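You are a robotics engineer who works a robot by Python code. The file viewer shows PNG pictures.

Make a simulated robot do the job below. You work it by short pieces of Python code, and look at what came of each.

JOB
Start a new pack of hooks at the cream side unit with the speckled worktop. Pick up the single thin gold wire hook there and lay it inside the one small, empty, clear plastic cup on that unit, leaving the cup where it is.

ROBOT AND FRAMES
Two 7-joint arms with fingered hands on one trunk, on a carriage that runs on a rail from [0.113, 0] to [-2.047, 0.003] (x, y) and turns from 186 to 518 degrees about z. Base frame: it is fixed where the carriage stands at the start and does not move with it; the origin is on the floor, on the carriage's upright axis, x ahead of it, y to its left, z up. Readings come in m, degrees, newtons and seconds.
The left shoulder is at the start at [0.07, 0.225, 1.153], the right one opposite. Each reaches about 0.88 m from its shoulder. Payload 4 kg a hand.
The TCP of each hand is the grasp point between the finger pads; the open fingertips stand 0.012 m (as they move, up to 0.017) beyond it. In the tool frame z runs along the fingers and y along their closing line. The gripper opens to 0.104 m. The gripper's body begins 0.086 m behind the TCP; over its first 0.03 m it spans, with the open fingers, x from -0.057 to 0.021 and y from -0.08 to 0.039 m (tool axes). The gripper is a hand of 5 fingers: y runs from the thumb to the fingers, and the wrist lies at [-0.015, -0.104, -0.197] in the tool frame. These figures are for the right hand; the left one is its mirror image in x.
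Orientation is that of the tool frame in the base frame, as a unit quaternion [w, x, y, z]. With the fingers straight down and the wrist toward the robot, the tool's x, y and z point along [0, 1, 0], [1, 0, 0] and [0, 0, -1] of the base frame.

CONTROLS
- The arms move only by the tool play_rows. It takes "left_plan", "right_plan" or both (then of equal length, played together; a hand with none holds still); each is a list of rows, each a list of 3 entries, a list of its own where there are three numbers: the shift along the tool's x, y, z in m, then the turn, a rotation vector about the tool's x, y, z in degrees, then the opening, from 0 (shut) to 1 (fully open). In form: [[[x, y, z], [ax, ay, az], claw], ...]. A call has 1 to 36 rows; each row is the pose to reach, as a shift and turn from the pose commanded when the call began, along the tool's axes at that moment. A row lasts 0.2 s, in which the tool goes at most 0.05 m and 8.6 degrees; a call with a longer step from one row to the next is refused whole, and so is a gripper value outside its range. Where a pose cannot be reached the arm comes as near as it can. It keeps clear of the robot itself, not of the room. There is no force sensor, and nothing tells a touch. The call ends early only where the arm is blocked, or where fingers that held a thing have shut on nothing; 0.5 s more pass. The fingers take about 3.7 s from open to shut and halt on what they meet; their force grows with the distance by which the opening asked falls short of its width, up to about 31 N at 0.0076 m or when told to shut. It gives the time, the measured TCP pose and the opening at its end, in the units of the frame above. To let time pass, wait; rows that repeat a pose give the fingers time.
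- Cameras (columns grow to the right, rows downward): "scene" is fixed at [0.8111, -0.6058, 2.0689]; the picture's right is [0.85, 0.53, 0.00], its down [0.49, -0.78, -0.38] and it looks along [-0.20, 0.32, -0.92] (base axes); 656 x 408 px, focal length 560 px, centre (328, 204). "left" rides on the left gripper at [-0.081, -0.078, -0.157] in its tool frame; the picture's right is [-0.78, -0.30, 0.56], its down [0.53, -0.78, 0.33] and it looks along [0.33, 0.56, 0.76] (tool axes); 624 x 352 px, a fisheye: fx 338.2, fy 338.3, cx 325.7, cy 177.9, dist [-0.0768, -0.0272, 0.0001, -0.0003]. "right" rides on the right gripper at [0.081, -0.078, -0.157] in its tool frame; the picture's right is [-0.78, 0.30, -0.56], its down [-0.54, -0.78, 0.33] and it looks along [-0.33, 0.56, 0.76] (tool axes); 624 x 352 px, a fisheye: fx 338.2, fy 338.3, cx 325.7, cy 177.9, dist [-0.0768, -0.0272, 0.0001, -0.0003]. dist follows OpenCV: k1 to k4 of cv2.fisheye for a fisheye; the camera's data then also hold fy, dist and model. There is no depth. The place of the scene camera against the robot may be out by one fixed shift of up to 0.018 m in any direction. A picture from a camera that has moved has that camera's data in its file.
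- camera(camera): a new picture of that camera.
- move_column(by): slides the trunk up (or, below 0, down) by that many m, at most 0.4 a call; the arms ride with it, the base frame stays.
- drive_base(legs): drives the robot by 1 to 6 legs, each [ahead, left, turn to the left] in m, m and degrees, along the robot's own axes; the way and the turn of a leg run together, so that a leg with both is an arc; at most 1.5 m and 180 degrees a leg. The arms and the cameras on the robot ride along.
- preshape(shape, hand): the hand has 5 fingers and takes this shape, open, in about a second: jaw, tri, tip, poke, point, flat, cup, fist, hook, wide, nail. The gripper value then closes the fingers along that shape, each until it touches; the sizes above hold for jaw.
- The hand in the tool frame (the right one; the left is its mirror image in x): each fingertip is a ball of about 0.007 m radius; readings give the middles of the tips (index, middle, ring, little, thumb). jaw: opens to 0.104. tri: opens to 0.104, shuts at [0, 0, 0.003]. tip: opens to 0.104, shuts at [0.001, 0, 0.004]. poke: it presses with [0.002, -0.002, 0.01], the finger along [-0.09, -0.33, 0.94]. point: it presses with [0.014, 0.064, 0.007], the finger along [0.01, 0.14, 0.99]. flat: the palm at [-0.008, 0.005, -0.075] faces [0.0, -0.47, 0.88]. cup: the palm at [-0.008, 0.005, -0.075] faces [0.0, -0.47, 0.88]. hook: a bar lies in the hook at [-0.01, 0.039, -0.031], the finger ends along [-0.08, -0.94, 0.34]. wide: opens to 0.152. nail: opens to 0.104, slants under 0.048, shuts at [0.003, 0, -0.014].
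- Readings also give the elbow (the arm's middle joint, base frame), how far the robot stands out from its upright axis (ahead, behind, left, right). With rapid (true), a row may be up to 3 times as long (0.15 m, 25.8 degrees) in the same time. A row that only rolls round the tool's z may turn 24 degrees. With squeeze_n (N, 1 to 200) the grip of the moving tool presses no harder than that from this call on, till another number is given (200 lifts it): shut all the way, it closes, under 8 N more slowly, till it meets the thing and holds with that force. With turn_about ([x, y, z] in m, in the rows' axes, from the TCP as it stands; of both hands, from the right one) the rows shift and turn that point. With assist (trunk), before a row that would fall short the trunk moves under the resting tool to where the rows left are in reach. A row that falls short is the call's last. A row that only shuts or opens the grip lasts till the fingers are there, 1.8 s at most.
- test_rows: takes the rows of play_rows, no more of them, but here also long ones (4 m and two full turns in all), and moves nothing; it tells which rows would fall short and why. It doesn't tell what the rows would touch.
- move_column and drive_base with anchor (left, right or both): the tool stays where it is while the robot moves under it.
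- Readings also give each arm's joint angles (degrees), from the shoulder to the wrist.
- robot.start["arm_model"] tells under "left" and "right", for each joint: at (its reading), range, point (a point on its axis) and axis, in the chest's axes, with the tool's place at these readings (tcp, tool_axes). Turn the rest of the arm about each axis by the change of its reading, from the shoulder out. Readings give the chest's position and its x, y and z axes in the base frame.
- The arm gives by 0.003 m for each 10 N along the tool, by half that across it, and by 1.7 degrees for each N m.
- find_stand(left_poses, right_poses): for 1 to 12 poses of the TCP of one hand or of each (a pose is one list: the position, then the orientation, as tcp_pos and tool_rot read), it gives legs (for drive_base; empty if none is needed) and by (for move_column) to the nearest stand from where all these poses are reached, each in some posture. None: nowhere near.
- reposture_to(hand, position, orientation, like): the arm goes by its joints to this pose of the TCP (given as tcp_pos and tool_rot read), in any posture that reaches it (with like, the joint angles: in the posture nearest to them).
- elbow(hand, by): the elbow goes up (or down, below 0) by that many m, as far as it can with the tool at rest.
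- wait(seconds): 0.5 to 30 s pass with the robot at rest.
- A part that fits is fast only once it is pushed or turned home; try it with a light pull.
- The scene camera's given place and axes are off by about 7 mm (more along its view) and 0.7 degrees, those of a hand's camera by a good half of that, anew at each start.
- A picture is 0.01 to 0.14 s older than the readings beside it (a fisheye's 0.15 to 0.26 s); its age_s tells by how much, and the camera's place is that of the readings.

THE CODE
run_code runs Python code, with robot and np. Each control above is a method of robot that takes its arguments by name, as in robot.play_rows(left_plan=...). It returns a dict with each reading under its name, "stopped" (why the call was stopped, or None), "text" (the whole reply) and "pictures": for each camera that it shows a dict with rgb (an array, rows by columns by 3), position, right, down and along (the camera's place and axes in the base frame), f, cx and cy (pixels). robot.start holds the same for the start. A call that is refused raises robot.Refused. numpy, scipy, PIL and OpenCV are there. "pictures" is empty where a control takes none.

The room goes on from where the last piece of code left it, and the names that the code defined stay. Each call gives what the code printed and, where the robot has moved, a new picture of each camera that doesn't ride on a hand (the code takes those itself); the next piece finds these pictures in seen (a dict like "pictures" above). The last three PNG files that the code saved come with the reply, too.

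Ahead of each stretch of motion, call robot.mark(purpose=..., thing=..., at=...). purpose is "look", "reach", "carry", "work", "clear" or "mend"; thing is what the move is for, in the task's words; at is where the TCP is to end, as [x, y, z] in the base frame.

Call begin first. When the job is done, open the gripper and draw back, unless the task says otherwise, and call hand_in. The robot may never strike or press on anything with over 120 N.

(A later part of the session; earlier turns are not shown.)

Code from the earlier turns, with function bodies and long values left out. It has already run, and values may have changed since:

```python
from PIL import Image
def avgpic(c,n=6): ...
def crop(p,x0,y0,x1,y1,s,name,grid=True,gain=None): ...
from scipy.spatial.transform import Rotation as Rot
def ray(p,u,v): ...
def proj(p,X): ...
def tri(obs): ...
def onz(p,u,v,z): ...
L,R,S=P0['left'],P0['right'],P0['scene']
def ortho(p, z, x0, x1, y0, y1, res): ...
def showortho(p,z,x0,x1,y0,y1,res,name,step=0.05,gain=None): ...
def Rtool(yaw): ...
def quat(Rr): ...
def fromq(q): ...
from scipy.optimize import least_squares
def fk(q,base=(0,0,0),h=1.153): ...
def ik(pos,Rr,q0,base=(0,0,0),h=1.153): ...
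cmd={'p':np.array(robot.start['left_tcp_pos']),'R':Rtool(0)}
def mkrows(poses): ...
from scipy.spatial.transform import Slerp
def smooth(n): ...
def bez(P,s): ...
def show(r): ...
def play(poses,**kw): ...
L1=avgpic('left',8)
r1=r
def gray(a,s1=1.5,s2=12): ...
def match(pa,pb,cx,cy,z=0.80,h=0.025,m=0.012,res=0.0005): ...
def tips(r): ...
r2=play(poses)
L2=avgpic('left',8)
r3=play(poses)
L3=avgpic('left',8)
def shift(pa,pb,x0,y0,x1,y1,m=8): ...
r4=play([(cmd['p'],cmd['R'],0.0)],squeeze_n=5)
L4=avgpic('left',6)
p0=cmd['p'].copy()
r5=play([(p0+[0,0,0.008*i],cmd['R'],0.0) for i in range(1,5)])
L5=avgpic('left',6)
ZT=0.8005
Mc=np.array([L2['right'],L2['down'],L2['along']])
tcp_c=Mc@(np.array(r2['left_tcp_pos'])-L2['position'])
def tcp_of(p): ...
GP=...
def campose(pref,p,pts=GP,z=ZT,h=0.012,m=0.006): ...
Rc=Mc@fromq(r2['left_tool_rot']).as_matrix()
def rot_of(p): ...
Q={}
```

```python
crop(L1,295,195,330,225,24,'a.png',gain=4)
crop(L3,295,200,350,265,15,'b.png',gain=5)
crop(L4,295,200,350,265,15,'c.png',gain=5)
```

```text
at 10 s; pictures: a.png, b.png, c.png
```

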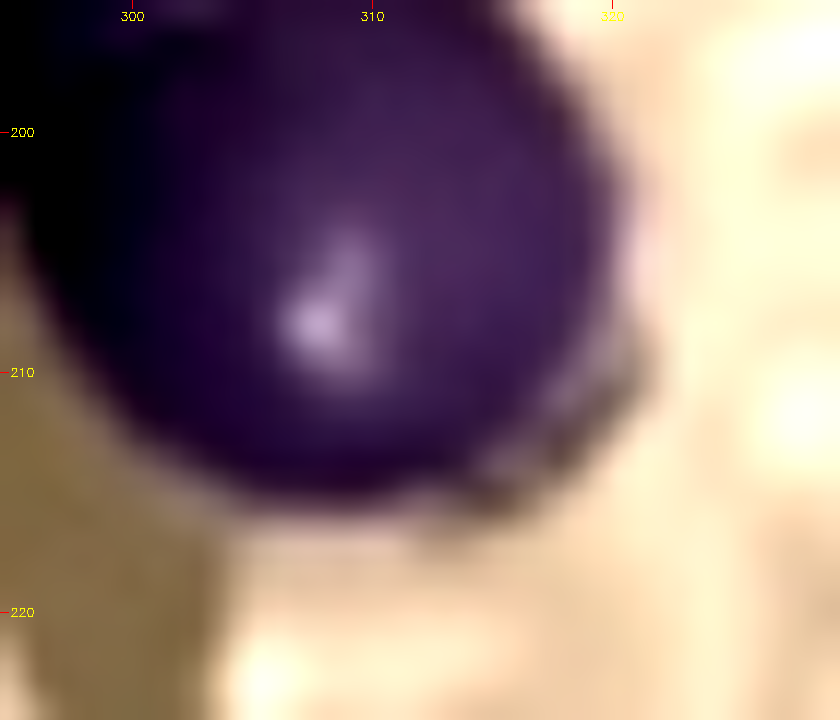

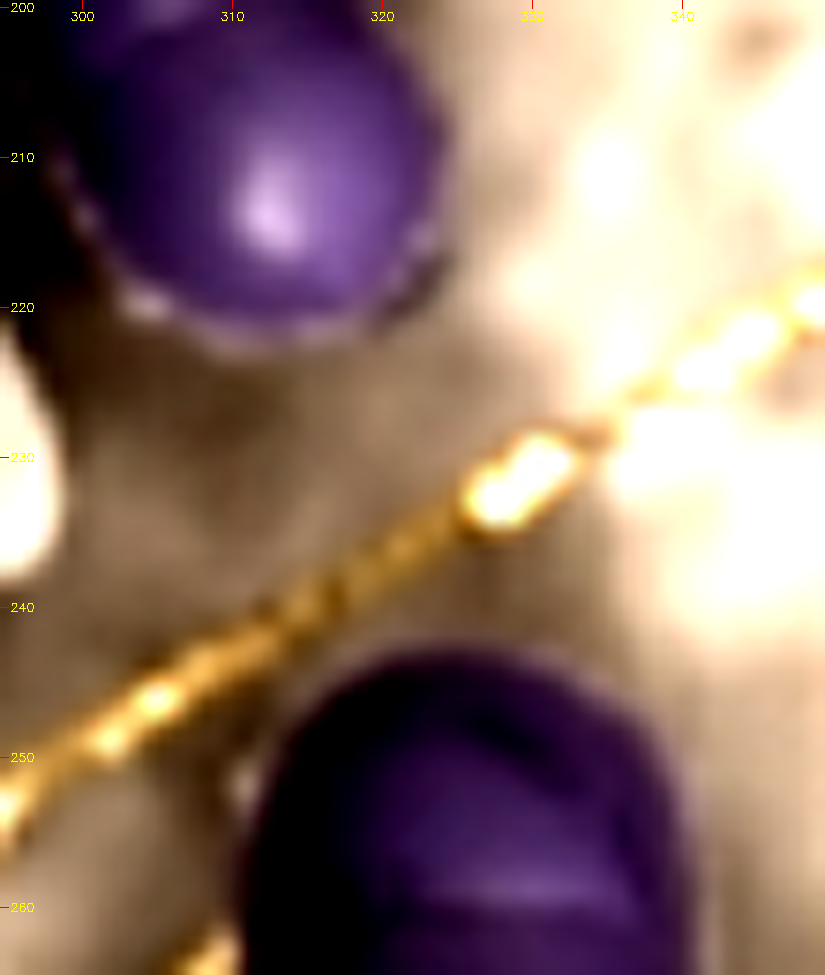

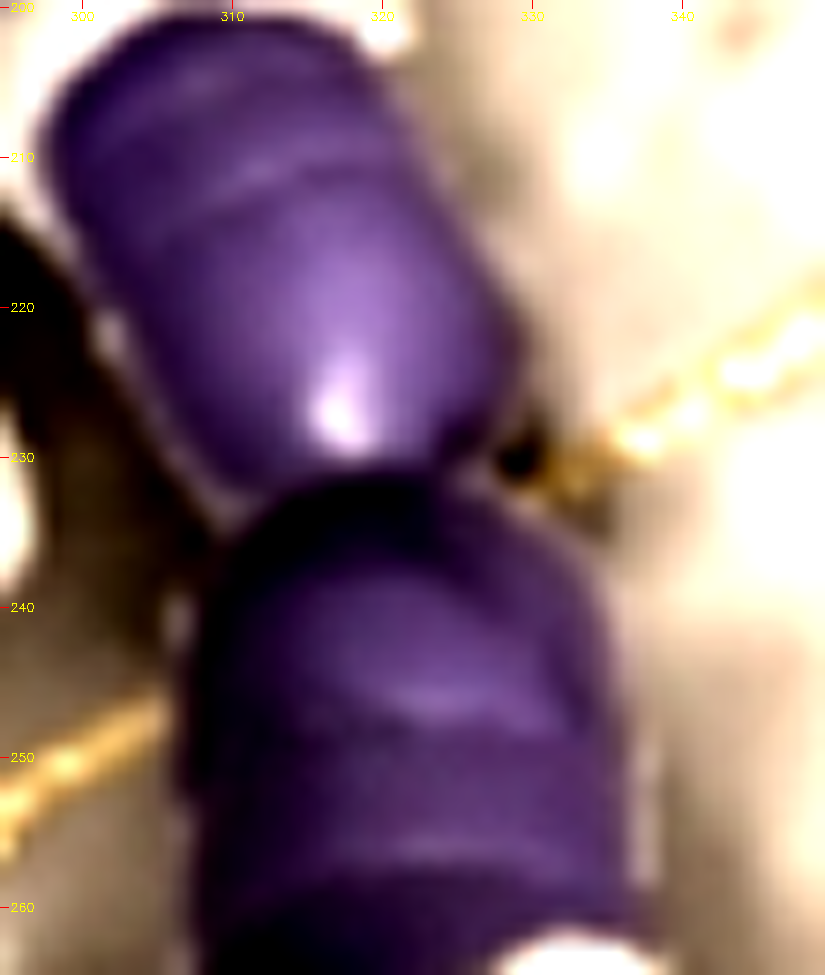

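```python
from scipy.ndimage import map_coordinates
def fine(pa,pb,cx,cy,rad):
    yy,xx=np.mgrid[cy-rad:cy+rad+1,cx-rad:cx+rad+1]; m=(xx-cx)**2+(yy-cy)**2<=rad*rad; xx=xx[m];yy=yy[m]
    A=pa['rgb'].mean(2);B=pb['rgb'].mean(2); a=map_coordinates(A,[yy,xx],order=3)
    s=least_squares(lambda v:map_coordinates(B,[yy+v[1],xx+v[0]],order=3)*v[2]+v[3]-a,[0.01,0.01,1,0],diff_step=1e-2)
    return s.x[:2].round(2),round(np.std(s.fun),1)
for nm,c in [('index dip',(307,180,6)),('index pad edge',(303,189,6)),('thumb ip',(342,290,8)),('thumb pad edge',(333,278,6)),('middle',(289,223,8)),('index pip',(278,139,7)),('index tip',(321,206,5)),('thumb tip',(336,250,5))]:
    print(nm,fine(L2,L3,*c))
```

```text
index dip (array([-0.18,  0.1 ]), np.float64(2.6))
index pad edge (array([-0.28, -0.04]), np.float64(1.5))
thumb ip (array([-0.1 ,  0.06]), np.float64(3.0))
thumb pad edge (array([-0.18,  0.21]), np.float64(1.9))
middle (array([-0.05,  0.04]), np.float64(5.0))
index pip (array([-0.24,  0.1 ]), np.float64(4.8))
index tip (array([-0.27, -0.29]), np.float64(1.9))
thumb tip (array([0.44, 0.53]), np.float64(1.3))
at 10 s; pictures: none, as the robot has not moved
```

```python
robot.mark(purpose='mend',thing='thin gold wire hook',at=[0.7126,0.1034,0.793])
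p0=cmd['p'].copy(); p1=np.array([0.7126,0.1034,0.798]); n=5
sl=Slerp([0,1],Rot.concatenate([cmd['R'],Rtool(17.3)]))
r6=play([(bez([p0,p1],s),sl(s),0.23*min(1,(i+1)/4)) for i,s in enumerate(smooth(n))])
L6=avgpic('left',8)
q6,v,k,e=campose(L2,L6); print(k,e,tcp_of(q6),(Rtool(17.3).inv()*rot_of(q6)).as_rotvec(degrees=True))
crop(L6,270,160,420,310,7,'a.png')
showortho(q6,0.801,0.68,0.75,0.04,0.125,0.00008,'b.png',step=0.01,gain=2)
```

```text
stopped None
clock 11.3
left_tcp_pos [0.7128, 0.1023, 0.7997]
left_tool_rot [-0.002, 0.592, 0.806, -0.001]
left_width 0.0242
left_fingertips [[-0.0025, 0.0192, -0.0139], [0.0087, -0.0043, -0.0484], [0.0251, -0.0071, -0.055], [0.0365, -0.008, -0.0627], [-0.0025, -0.0198, -0.0148]]
left_joint angles [61.0, 14.8, -65.5, 65.0, 24.9, -74.5, 65.1]
chest position [-0.0006, 0.0001, 1.1531]
robot x, y, heading [0.0034, -0.0002, -0.0]
left std 3.35354253953812
9 0.02676720996133497 [0.7129 0.1033 0.7991] [ 0.0607  0.1198 -0.0156]
at 11 s; pictures: scene, a.png, b.png
```

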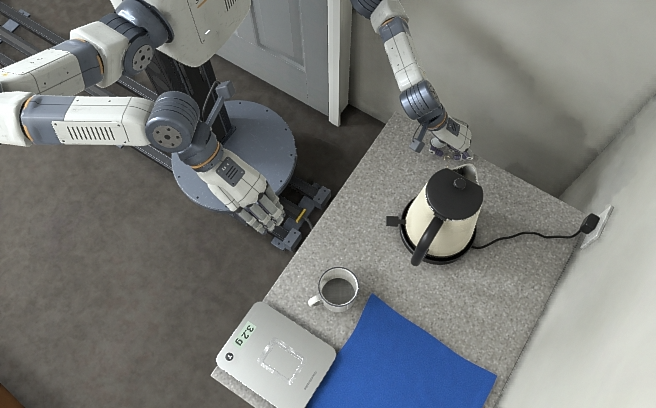

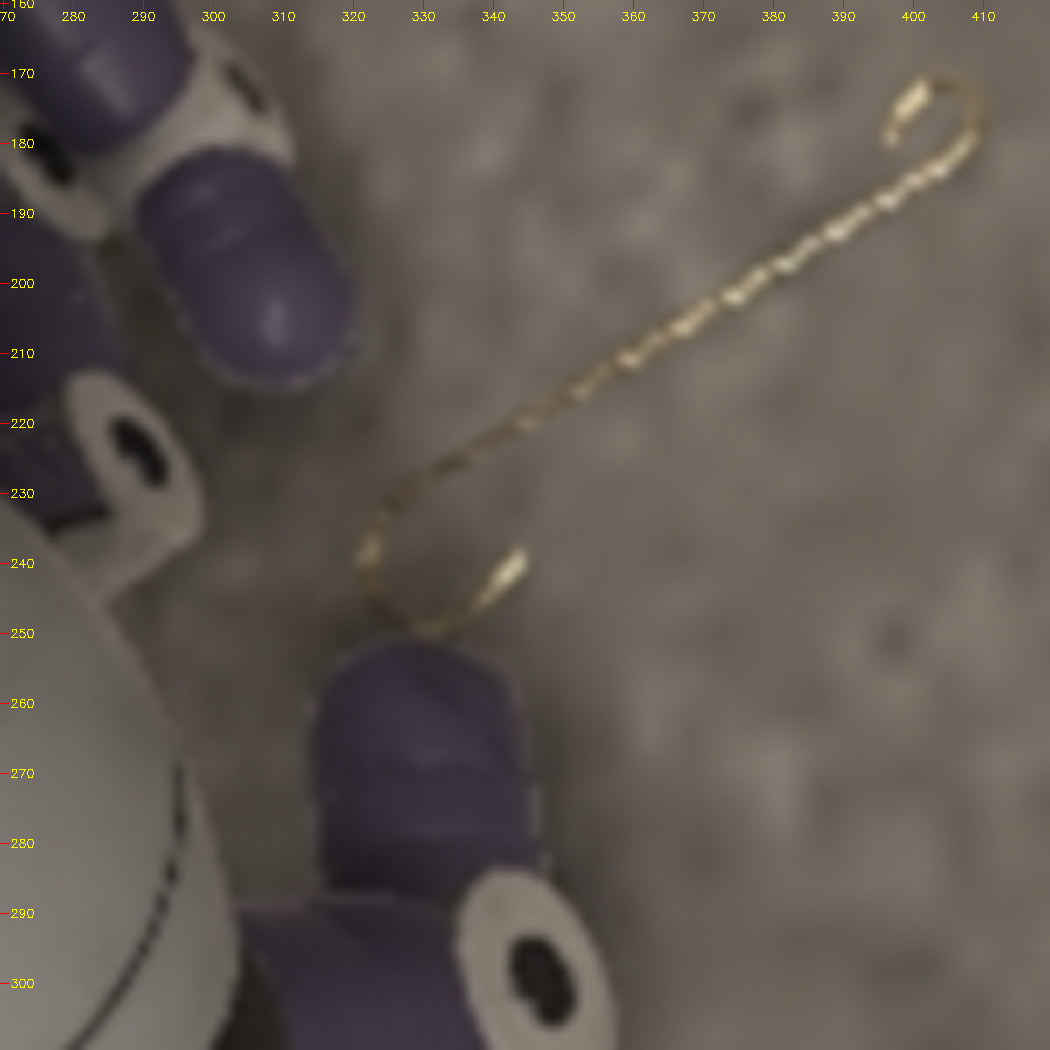

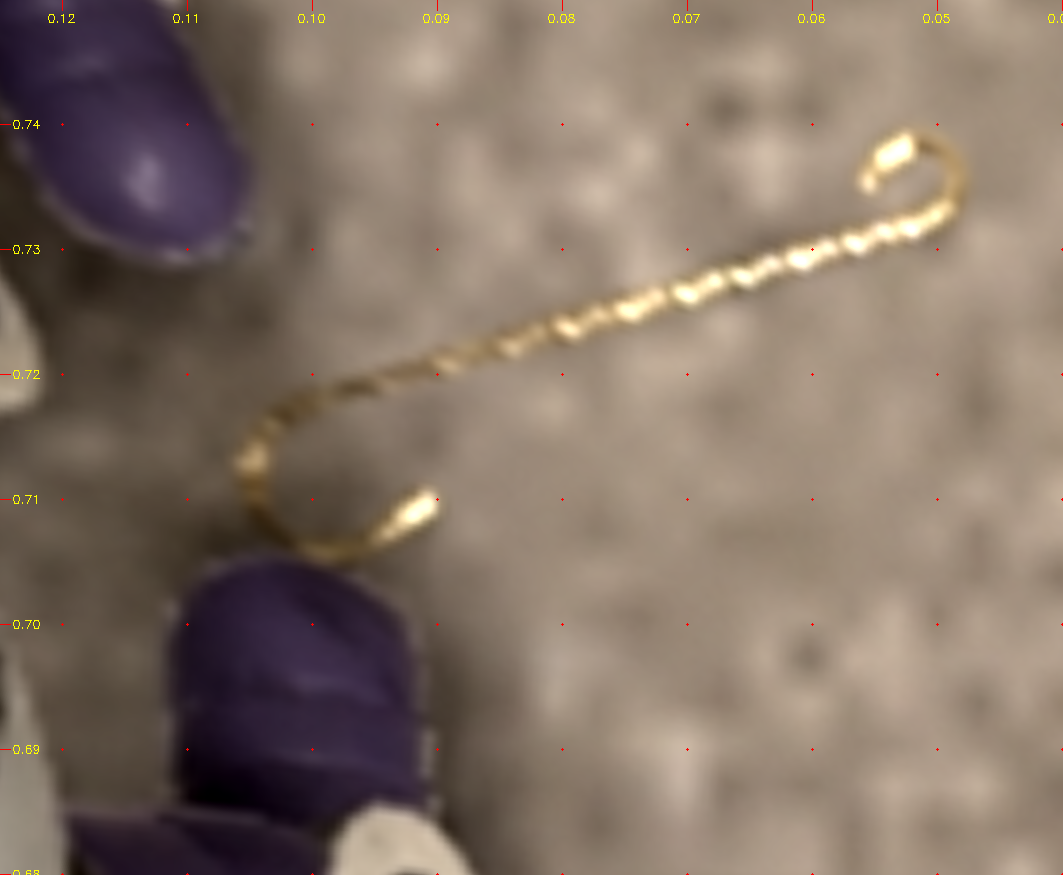

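```python
p0=cmd['p'].copy(); p1=np.array([0.7121,0.1032,0.7895])
r7=play([(bez([p0,p1],s),Rtool(17.3),0.23) for s in [0.45,0.8,1.0]])
L7=avgpic('left',4)
r8=play([(cmd['p'],cmd['R'],0.0)],squeeze_n=6)
L8=avgpic('left',6)
for p,nm in [(L7,'a'),(L8,'b')]:
    q,v,k,e=campose(L2,p); print(k,e,tcp_of(q),(Rtool(17.3).inv()*rot_of(q)).as_rotvec(degrees=True))
    crop(p,270,150,420,300,7,nm+'.png')
```

```text
stopped None
clock 12.3
left_tcp_pos [0.7126, 0.1038, 0.792]
left_tool_rot [0.001, 0.592, 0.806, 0.001]
left_width 0.0248
left_fingertips [[-0.0019, 0.0184, -0.014], [0.0087, -0.0043, -0.0484], [0.0251, -0.0071, -0.055], [0.0365, -0.008, -0.0627], [-0.0025, -0.0198, -0.0148]]
left_joint angles [60.4, 14.6, -65.6, 64.3, 24.3, -73.5, 65.3]
chest position [-0.0011, 0.0002, 1.1531]
robot x, y, heading [0.0034, -0.0002, -0.0]
left std 4.694453767662123
stopped None
clock 14.3
left_tcp_pos [0.713, 0.1029, 0.7912]
left_tool_rot [0.001, 0.592, 0.806, 0.001]
left_width 0.0042
left_fingertips [[-0.0049, 0.0027, -0.0173], [0.0079, -0.0043, -0.0519], [0.0248, -0.0071, -0.0601], [0.0362, -0.008, -0.0656], [-0.0014, -0.0118, -0.0161]]
left_joint angles [60.3, 14.6, -65.6, 64.4, 24.2, -73.4, 65.4]
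chest position [-0.001, 0.0001, 1.1531]
robot x, y, heading [0.0034, -0.0002, -0.0]
left std 6.562557137753539
8 0.03567366649694037 [0.7128 0.1041 0.7936] [-0.042   0.0011  0.0098]
8 0.016796484582265236 [0.7124 0.103  0.7925] [-0.146  -0.0324  0.0188]
at 14 s; pictures: scene, a.png, b.png
```

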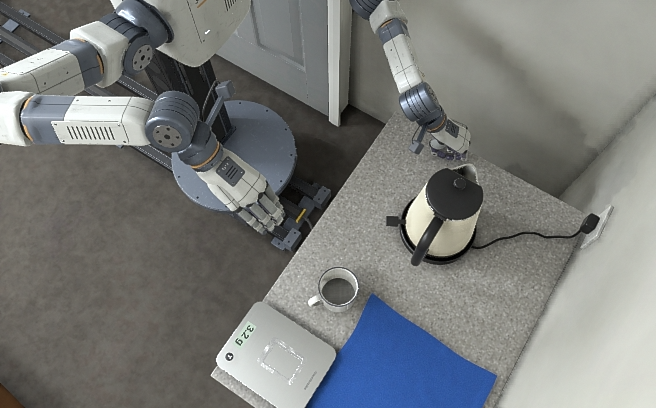

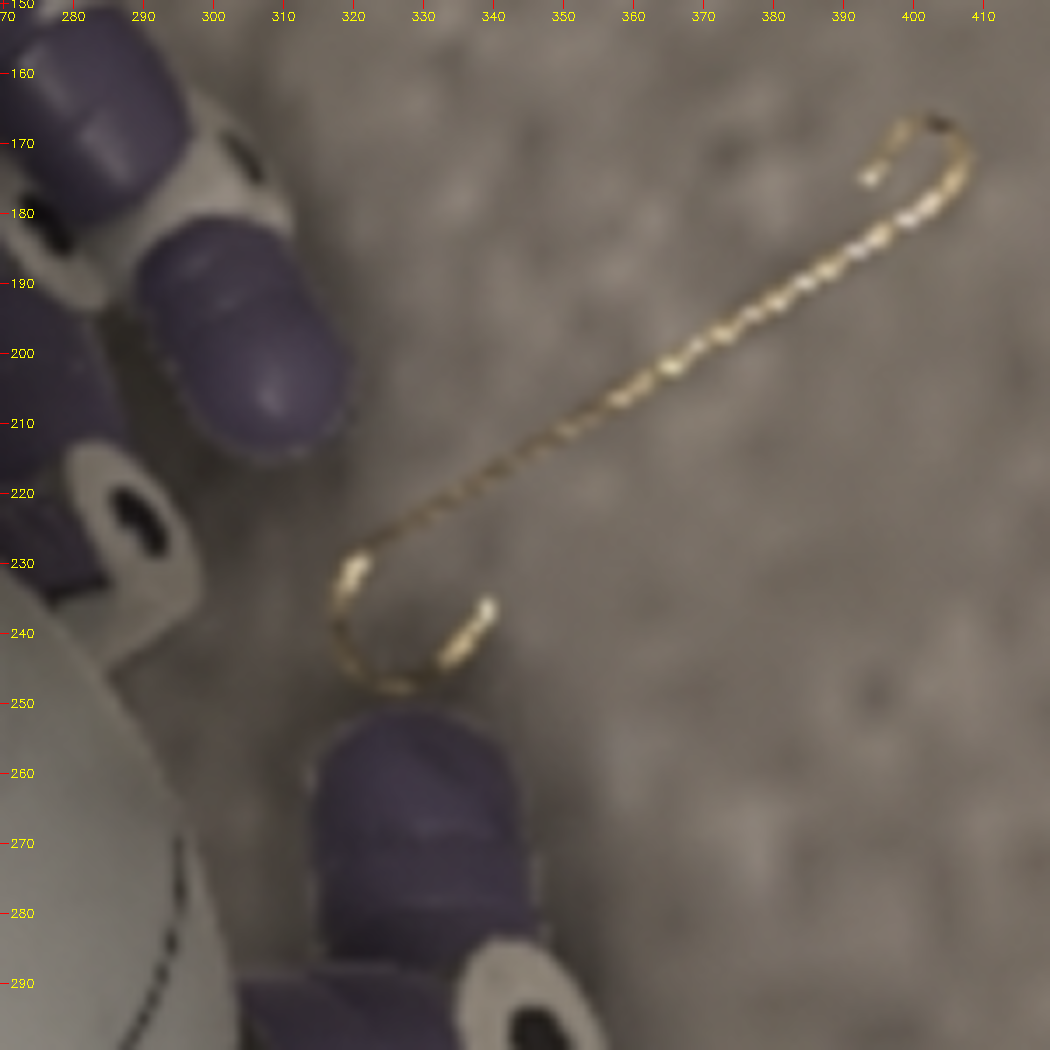

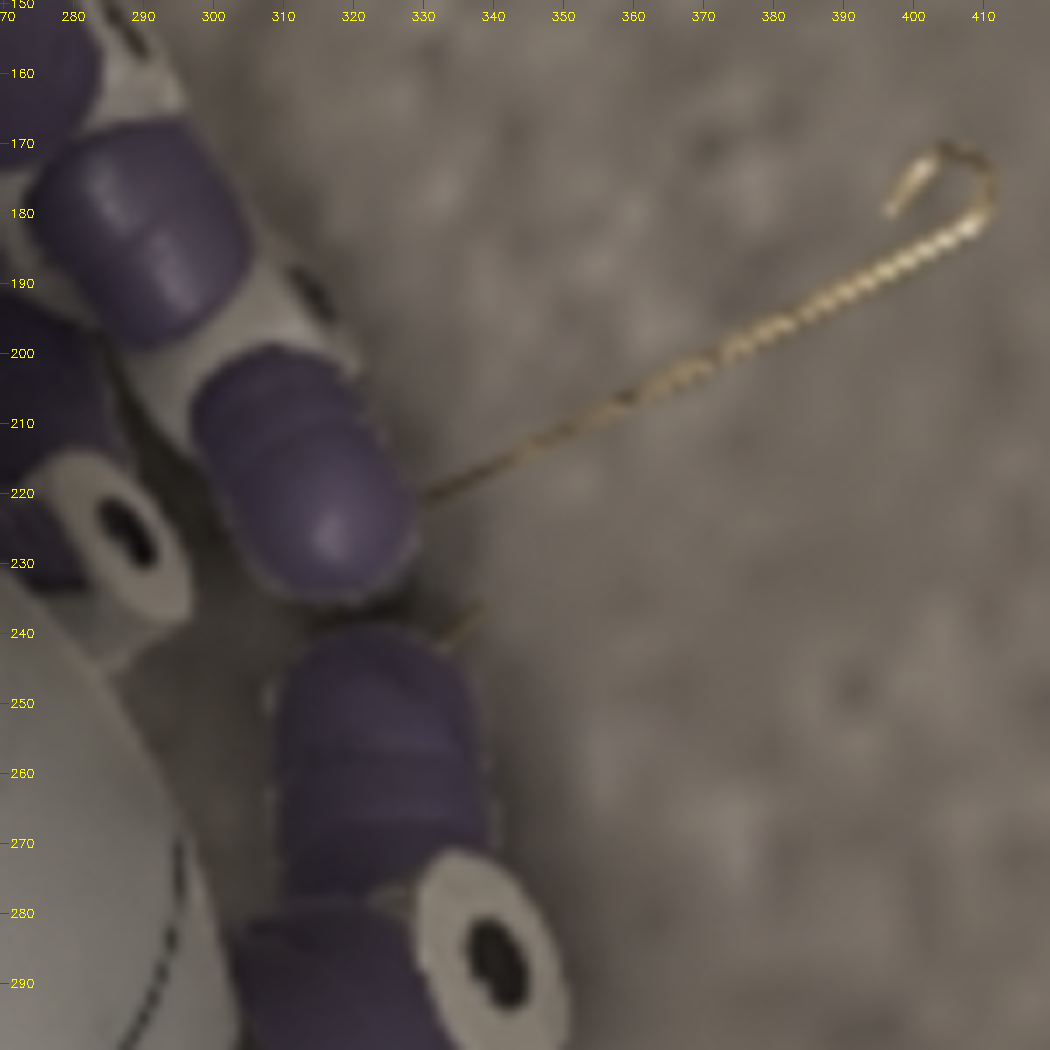

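```python
p0=cmd['p'].copy()
r9=play([(p0+[0,0,dz],cmd['R'],0.0) for dz in [0.004,0.011]])
if r9['stopped']:
    cmd['p']=np.array(r9['left_tcp_pos']); cmd['R']=fromq(r9['left_tool_rot'])
L9=avgpic('left',8)
q9,v,k,e=campose(L2,L9); print(k,e,tcp_of(q9),(Rtool(17.3).inv()*rot_of(q9)).as_rotvec(degrees=True))
crop(L9,270,150,430,300,7,'a.png')
showortho(q9,0.801,0.66,0.78,0.03,0.18,0.00014,'b.png',step=0.01,gain=2)
```

```text
stopped stopped in row 2 (left hand): the held thing left the tool; the commanded pose is now the measured one
clock 15.1
left_tcp_pos [0.7124, 0.103, 0.8]
left_tool_rot [0.0, 0.592, 0.806, 0.001]
left_width 0.0
left_fingertips [[-0.0048, 0.0013, -0.0142], [0.0083, -0.0035, -0.0574], [0.0253, -0.0065, -0.0647], [0.0372, -0.0061, -0.0699], [-0.0016, -0.0102, -0.0173]]
left_joint angles [60.8, 14.9, -65.2, 65.4, 24.6, -74.7, 65.1]
chest position [-0.0008, 0.0001, 1.153]
robot x, y, heading [0.0034, -0.0002, -0.0]
left std 4.108023888071895
9 0.04155414071510677 [0.7124 0.1034 0.7978] [0.0039 0.0274 0.0222]
at 15 s; pictures: scene, a.png, b.png
```

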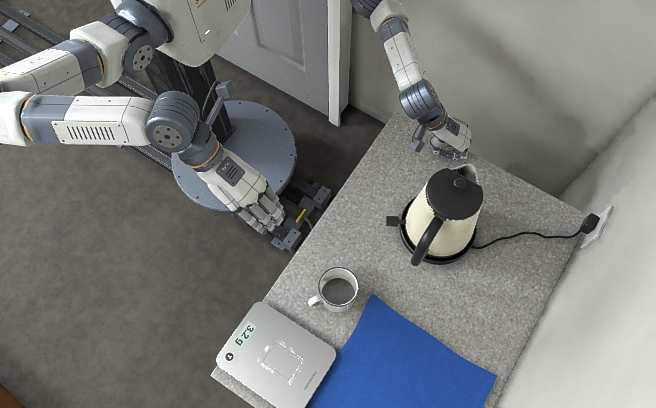

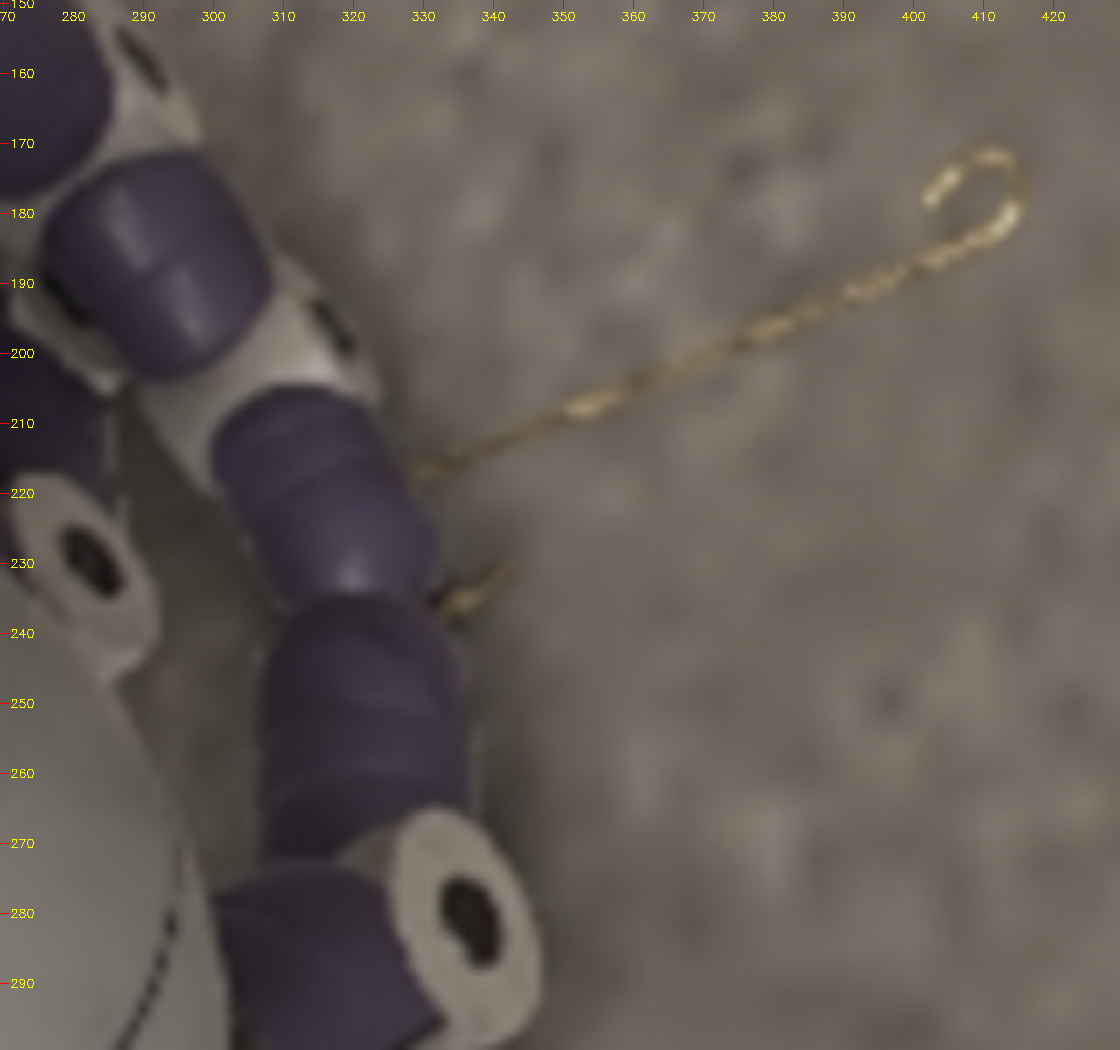

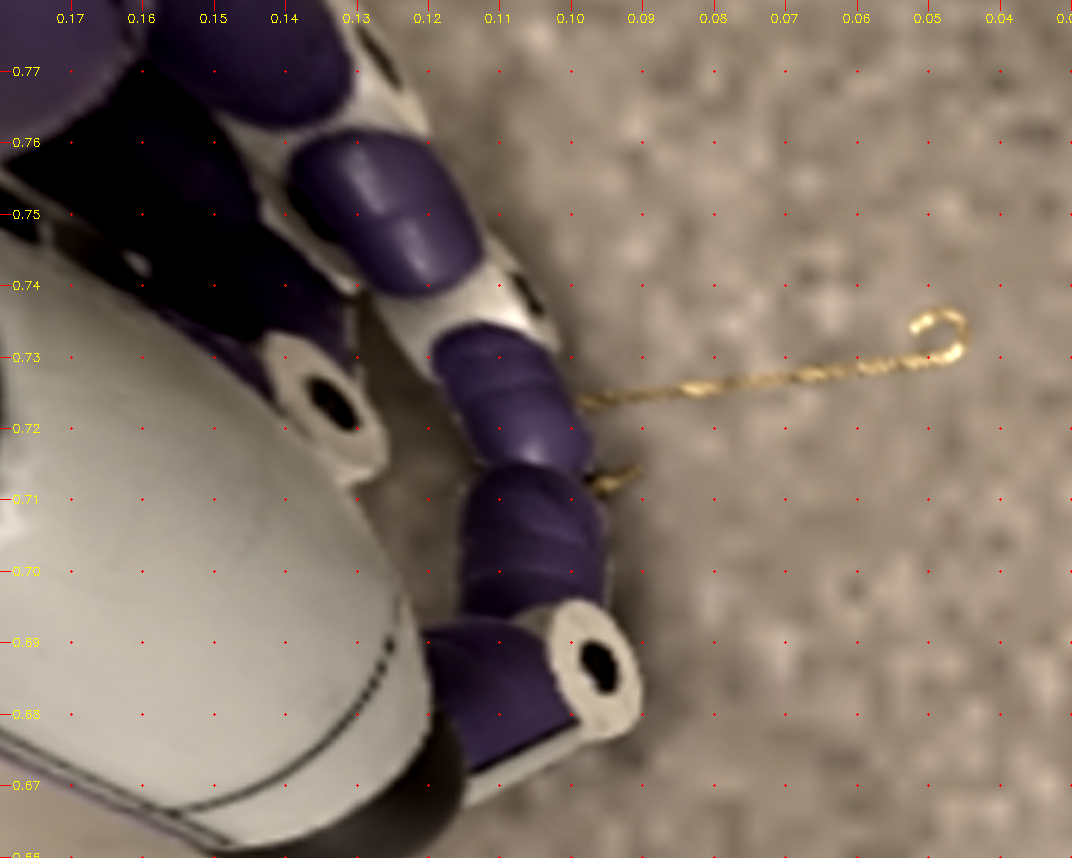

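```python
L9=avgpic('left',20)
q9,v,k,e=campose(L2,L9)
q7=campose(L2,L7)[0]; q8=campose(L2,L8)[0]
def goldmap(p):
    a=p['rgb']; g=(a[...,0]+a[...,1]-2*a[...,2])/(a.sum(2)+30); q=dict(p); q['rgb']=np.repeat(np.clip((g-0.04)*1500,0,255)[...,None],3,2); return q
ims=[]
for q in [q6,q7,q8,q9]:
    showortho(goldmap(q),0.801,0.70,0.745,0.04,0.11,0.0001,'t.png',step=0.01); ims.append(np.array(Image.open('t.png')))
Image.fromarray(np.vstack([np.hstack(ims[:2]),np.hstack(ims[2:])])).save('t.png')
crop(L9,305,205,360,255,16,'a.png',gain=4)
```

```text
left std 4.877505328086825
at 15 s; pictures: t.png, a.png
```

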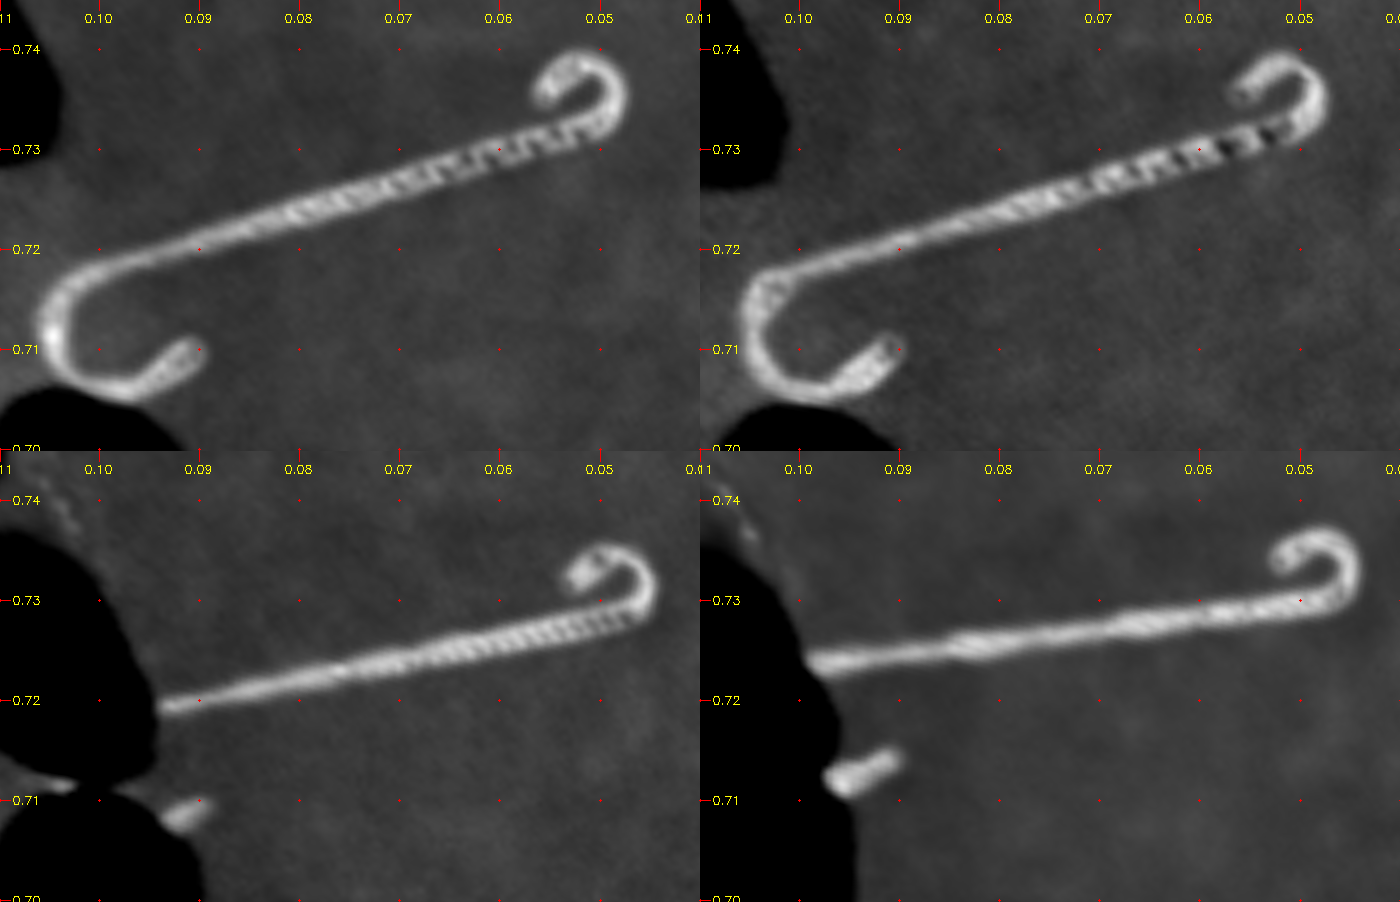

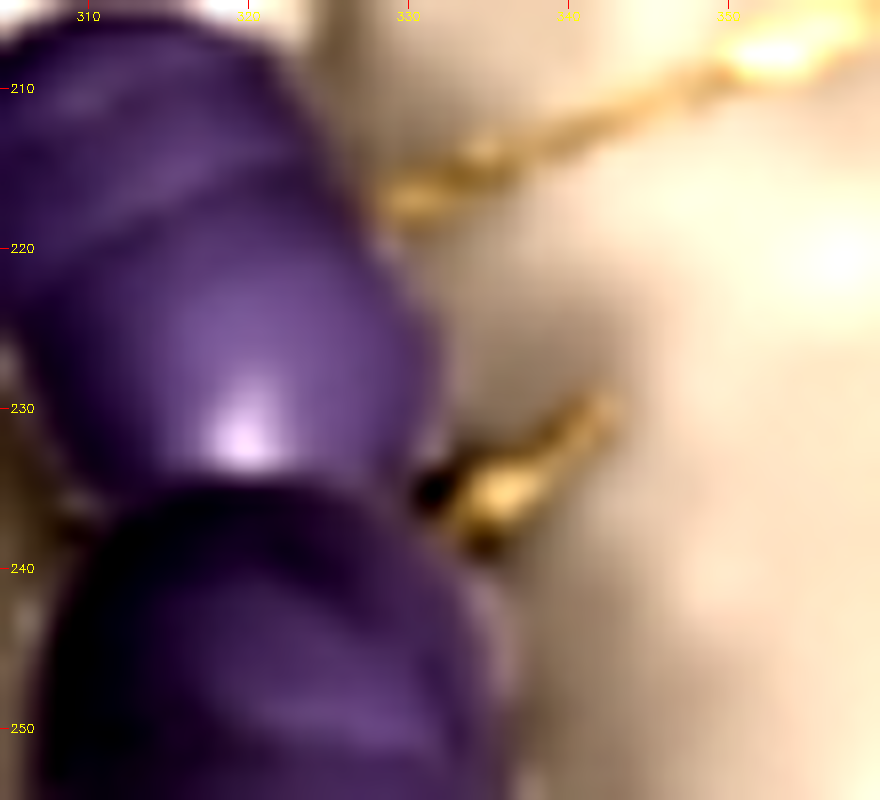

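```python
showortho(Q['L1'],ZT,0.64,0.84,0.04,0.19,0.0002,'a.png',step=0.01,gain=3)
showortho(q9,ZT,0.60,0.90,0.04,0.19,0.0003,'b.png',step=0.01,gain=3)
showortho(L,ZT,0.60,0.84,0.04,0.19,0.00025,'c.png',step=0.01,gain=3)
```

```text
at 15 s; pictures: a.png, b.png, c.png
```

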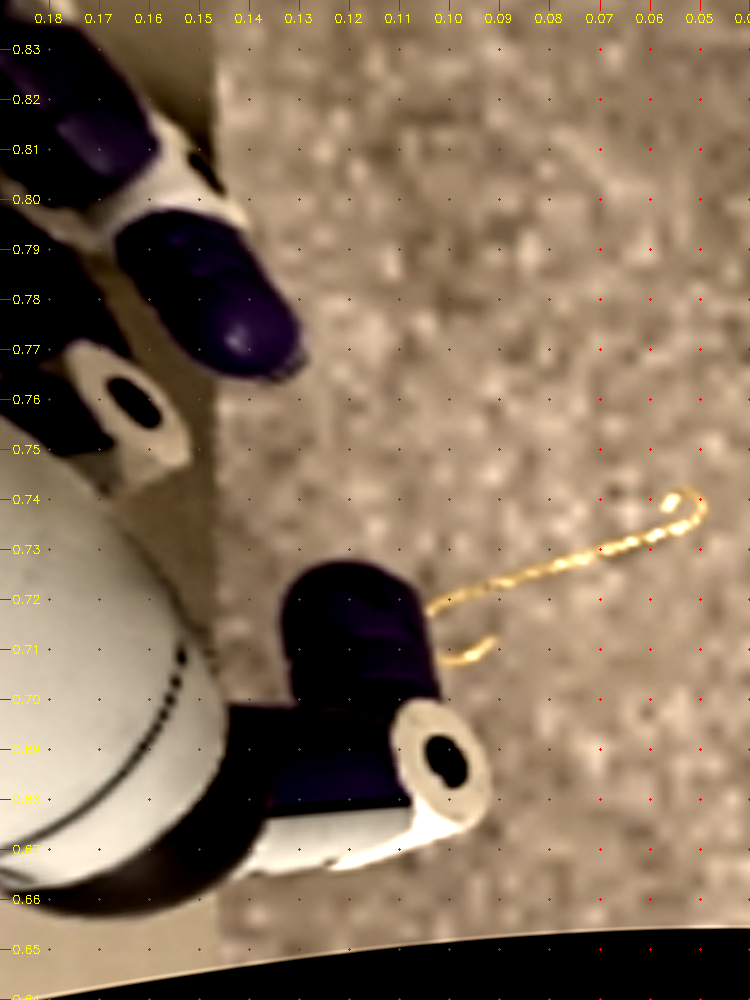

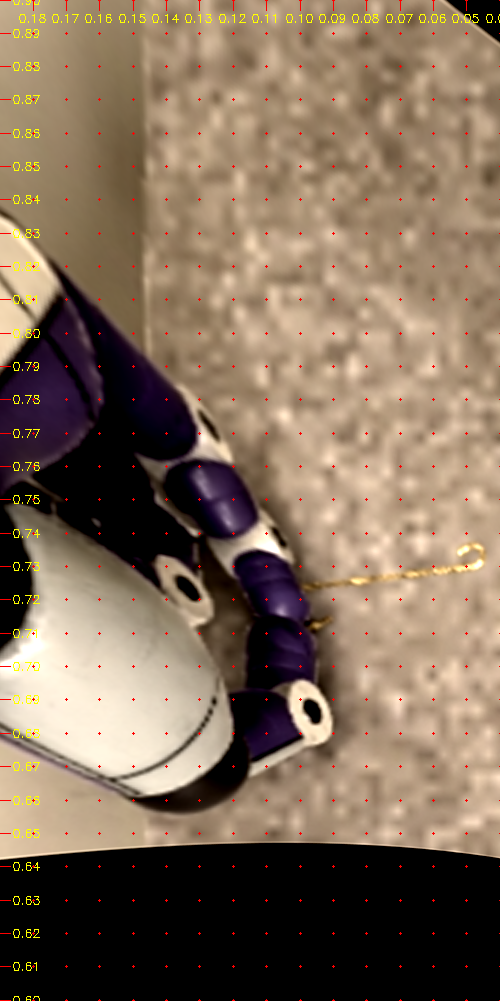

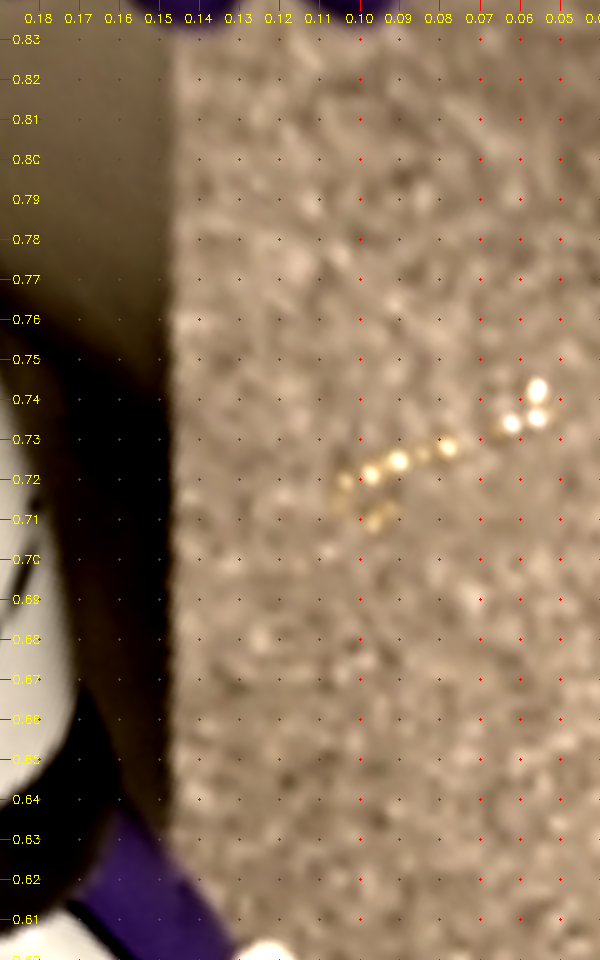

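```python
print(tcp_of(q9),tcp_of(L9),fk(r9['left_joint angles'])[0],(Rtool(17.3).inv()*rot_of(q9)).as_rotvec(degrees=True))
def intool(q,u,v,zt): 
    t=tcp_of(q); return rot_of(q).inv().apply(onz(q,u,v,t[2]-zt)-t)
print(intool(q9,319.5,226,-0.015),intool(q9,321.3,248.5,-0.0165))
```

```text
[0.7124 0.1034 0.7977] [0.7126 0.1046 0.8015] [0.7122 0.1029 0.8004] [0.0068 0.0073 0.0199]
[-0.0066  0.0013 -0.015 ] [-0.0042 -0.0115 -0.0165]
at 15 s; pictures: none, as the robot has not moved
```

```python
r10=robot.wait(seconds=0.5); show(r10)
L10=avgpic('left',8)
q10,v,k,e=campose(L2,L10); print(k,e,tcp_of(q10),(Rtool(17.3).inv()*rot_of(q10)).as_rotvec(degrees=True))
crop(L10,270,150,430,300,7,'a.png')
showortho(goldmap(q10),0.801,0.70,0.745,0.04,0.11,0.0001,'b.png',step=0.01)
```

```text
stopped None
clock 15.6
left_tcp_pos [0.7124, 0.103, 0.8002]
left_tool_rot [0.0, 0.592, 0.806, 0.001]
left_width 0.0
left_fingertips [[-0.0053, 0.0021, -0.0149], [0.0087, -0.003, -0.0571], [0.0252, -0.0048, -0.0639], [0.0354, -0.0063, -0.0685], [-0.0023, -0.0098, -0.0147]]
left_joint angles [60.8, 14.9, -65.2, 65.4, 24.6, -74.8, 65.1]
chest position [-0.0006, 0.0001, 1.1531]
robot x, y, heading [0.0034, -0.0002, -0.0]
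left std 2.7147594489335085
9 0.02807127285768729 [0.7122 0.1032 0.8019] [-0.048   0.0599  0.0026]
at 16 s; pictures: scene, a.png, b.png
```

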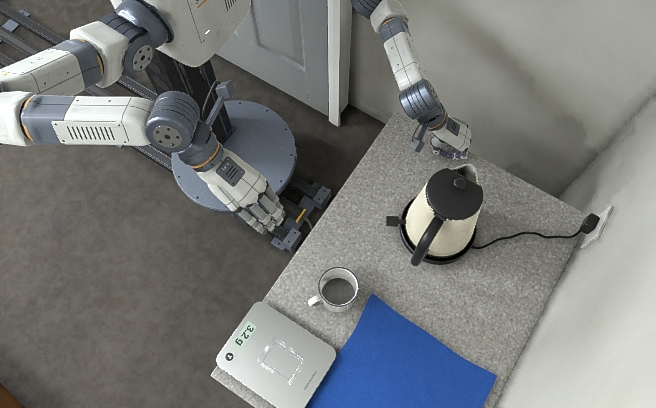

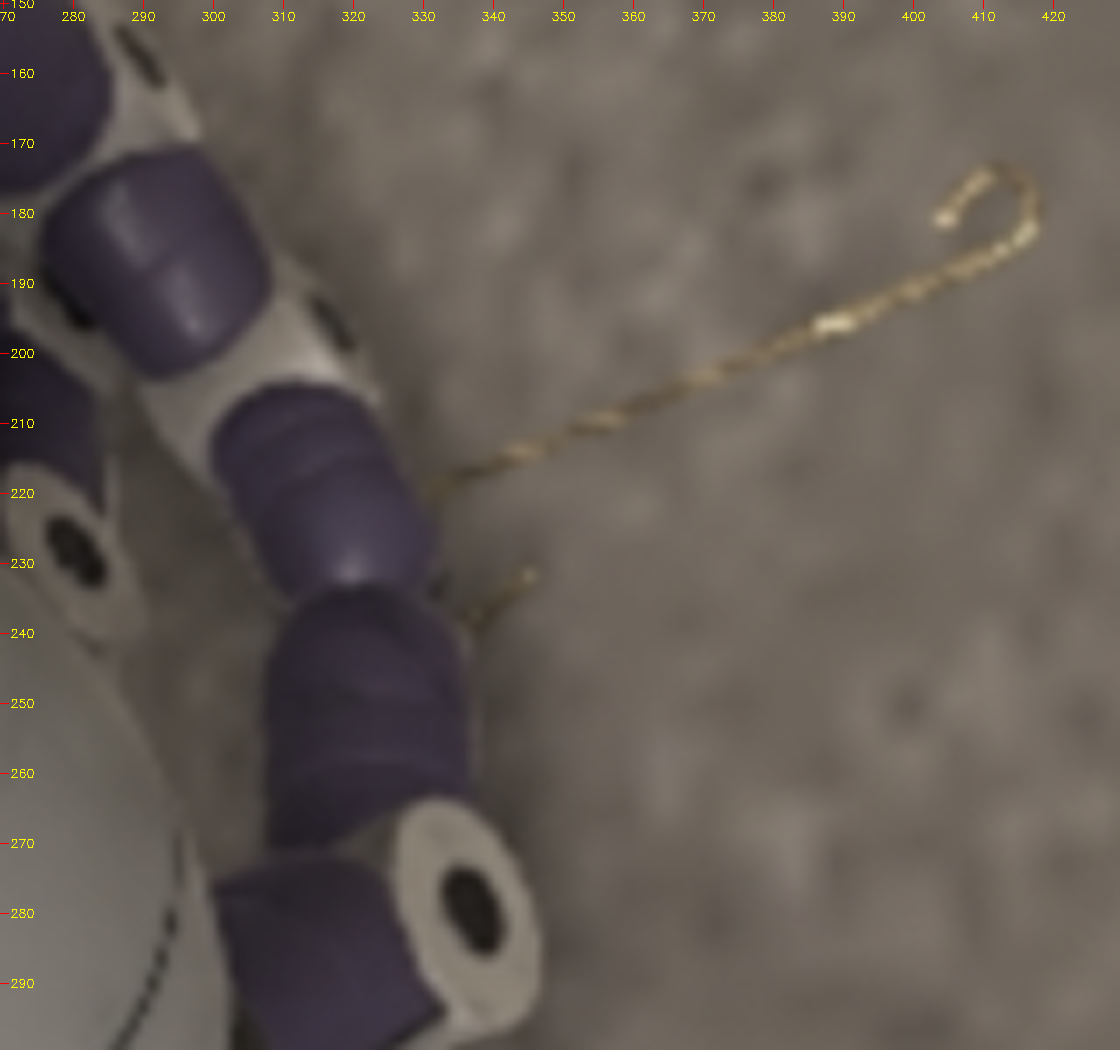

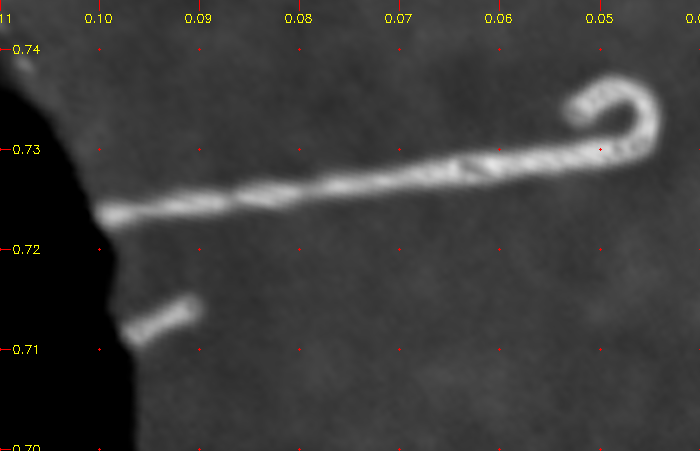

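```python
cmd['p']=tcp_of(q10); cmd['R']=Rtool(17.3)
robot.mark(purpose='mend',thing='thin gold wire hook',at=[0.7298,0.0542,0.793])
p0=cmd['p'].copy(); p1=np.array([0.7298,0.0542,0.7917]); n=6
poses=[(bez([p0,p1+[0,0,0.014],p1+[0,0,0.012],p1+[0,0,0.004]],s),Rtool(17.3),0.0) for s in [0.08,0.25,0.5,0.78,1.0]]+[(p1+[0,0,0.0012],Rtool(17.3),0.0),(p1,Rtool(17.3),0.0)]
r11=play(poses)
L11=avgpic('left',8)
q11,v,k,e=campose(L2,L11); print(k,e,tcp_of(q11),(Rtool(17.3).inv()*rot_of(q11)).as_rotvec(degrees=True))
crop(L11,250,170,390,300,7,'a.png')
showortho(goldmap(q11),0.801,0.70,0.745,0.04,0.11,0.0001,'b.png',step=0.01)
```

```text
stopped None
clock 17.2
left_tcp_pos [0.7301, 0.0535, 0.7936]
left_tool_rot [0.001, 0.592, 0.806, 0.001]
left_width 0.0
left_fingertips [[-0.0053, 0.0025, -0.0146], [0.0088, -0.0046, -0.054], [0.0262, -0.0055, -0.0605], [0.0365, -0.0071, -0.0678], [-0.0023, -0.0098, -0.0147]]
left_joint angles [62.7, 5.2, -65.5, 52.8, 22.6, -71.5, 65.0]
chest position [0.0002, 0.001, 1.1535]
robot x, y, heading [0.0034, -0.0002, -0.0]
left std 3.9065671745708
2 3.3782043828978203e-10 [0.7295 0.054  0.7935] [-0.2615 -0.3648  0.0838]
at 17 s; pictures: scene, a.png, b.png
```

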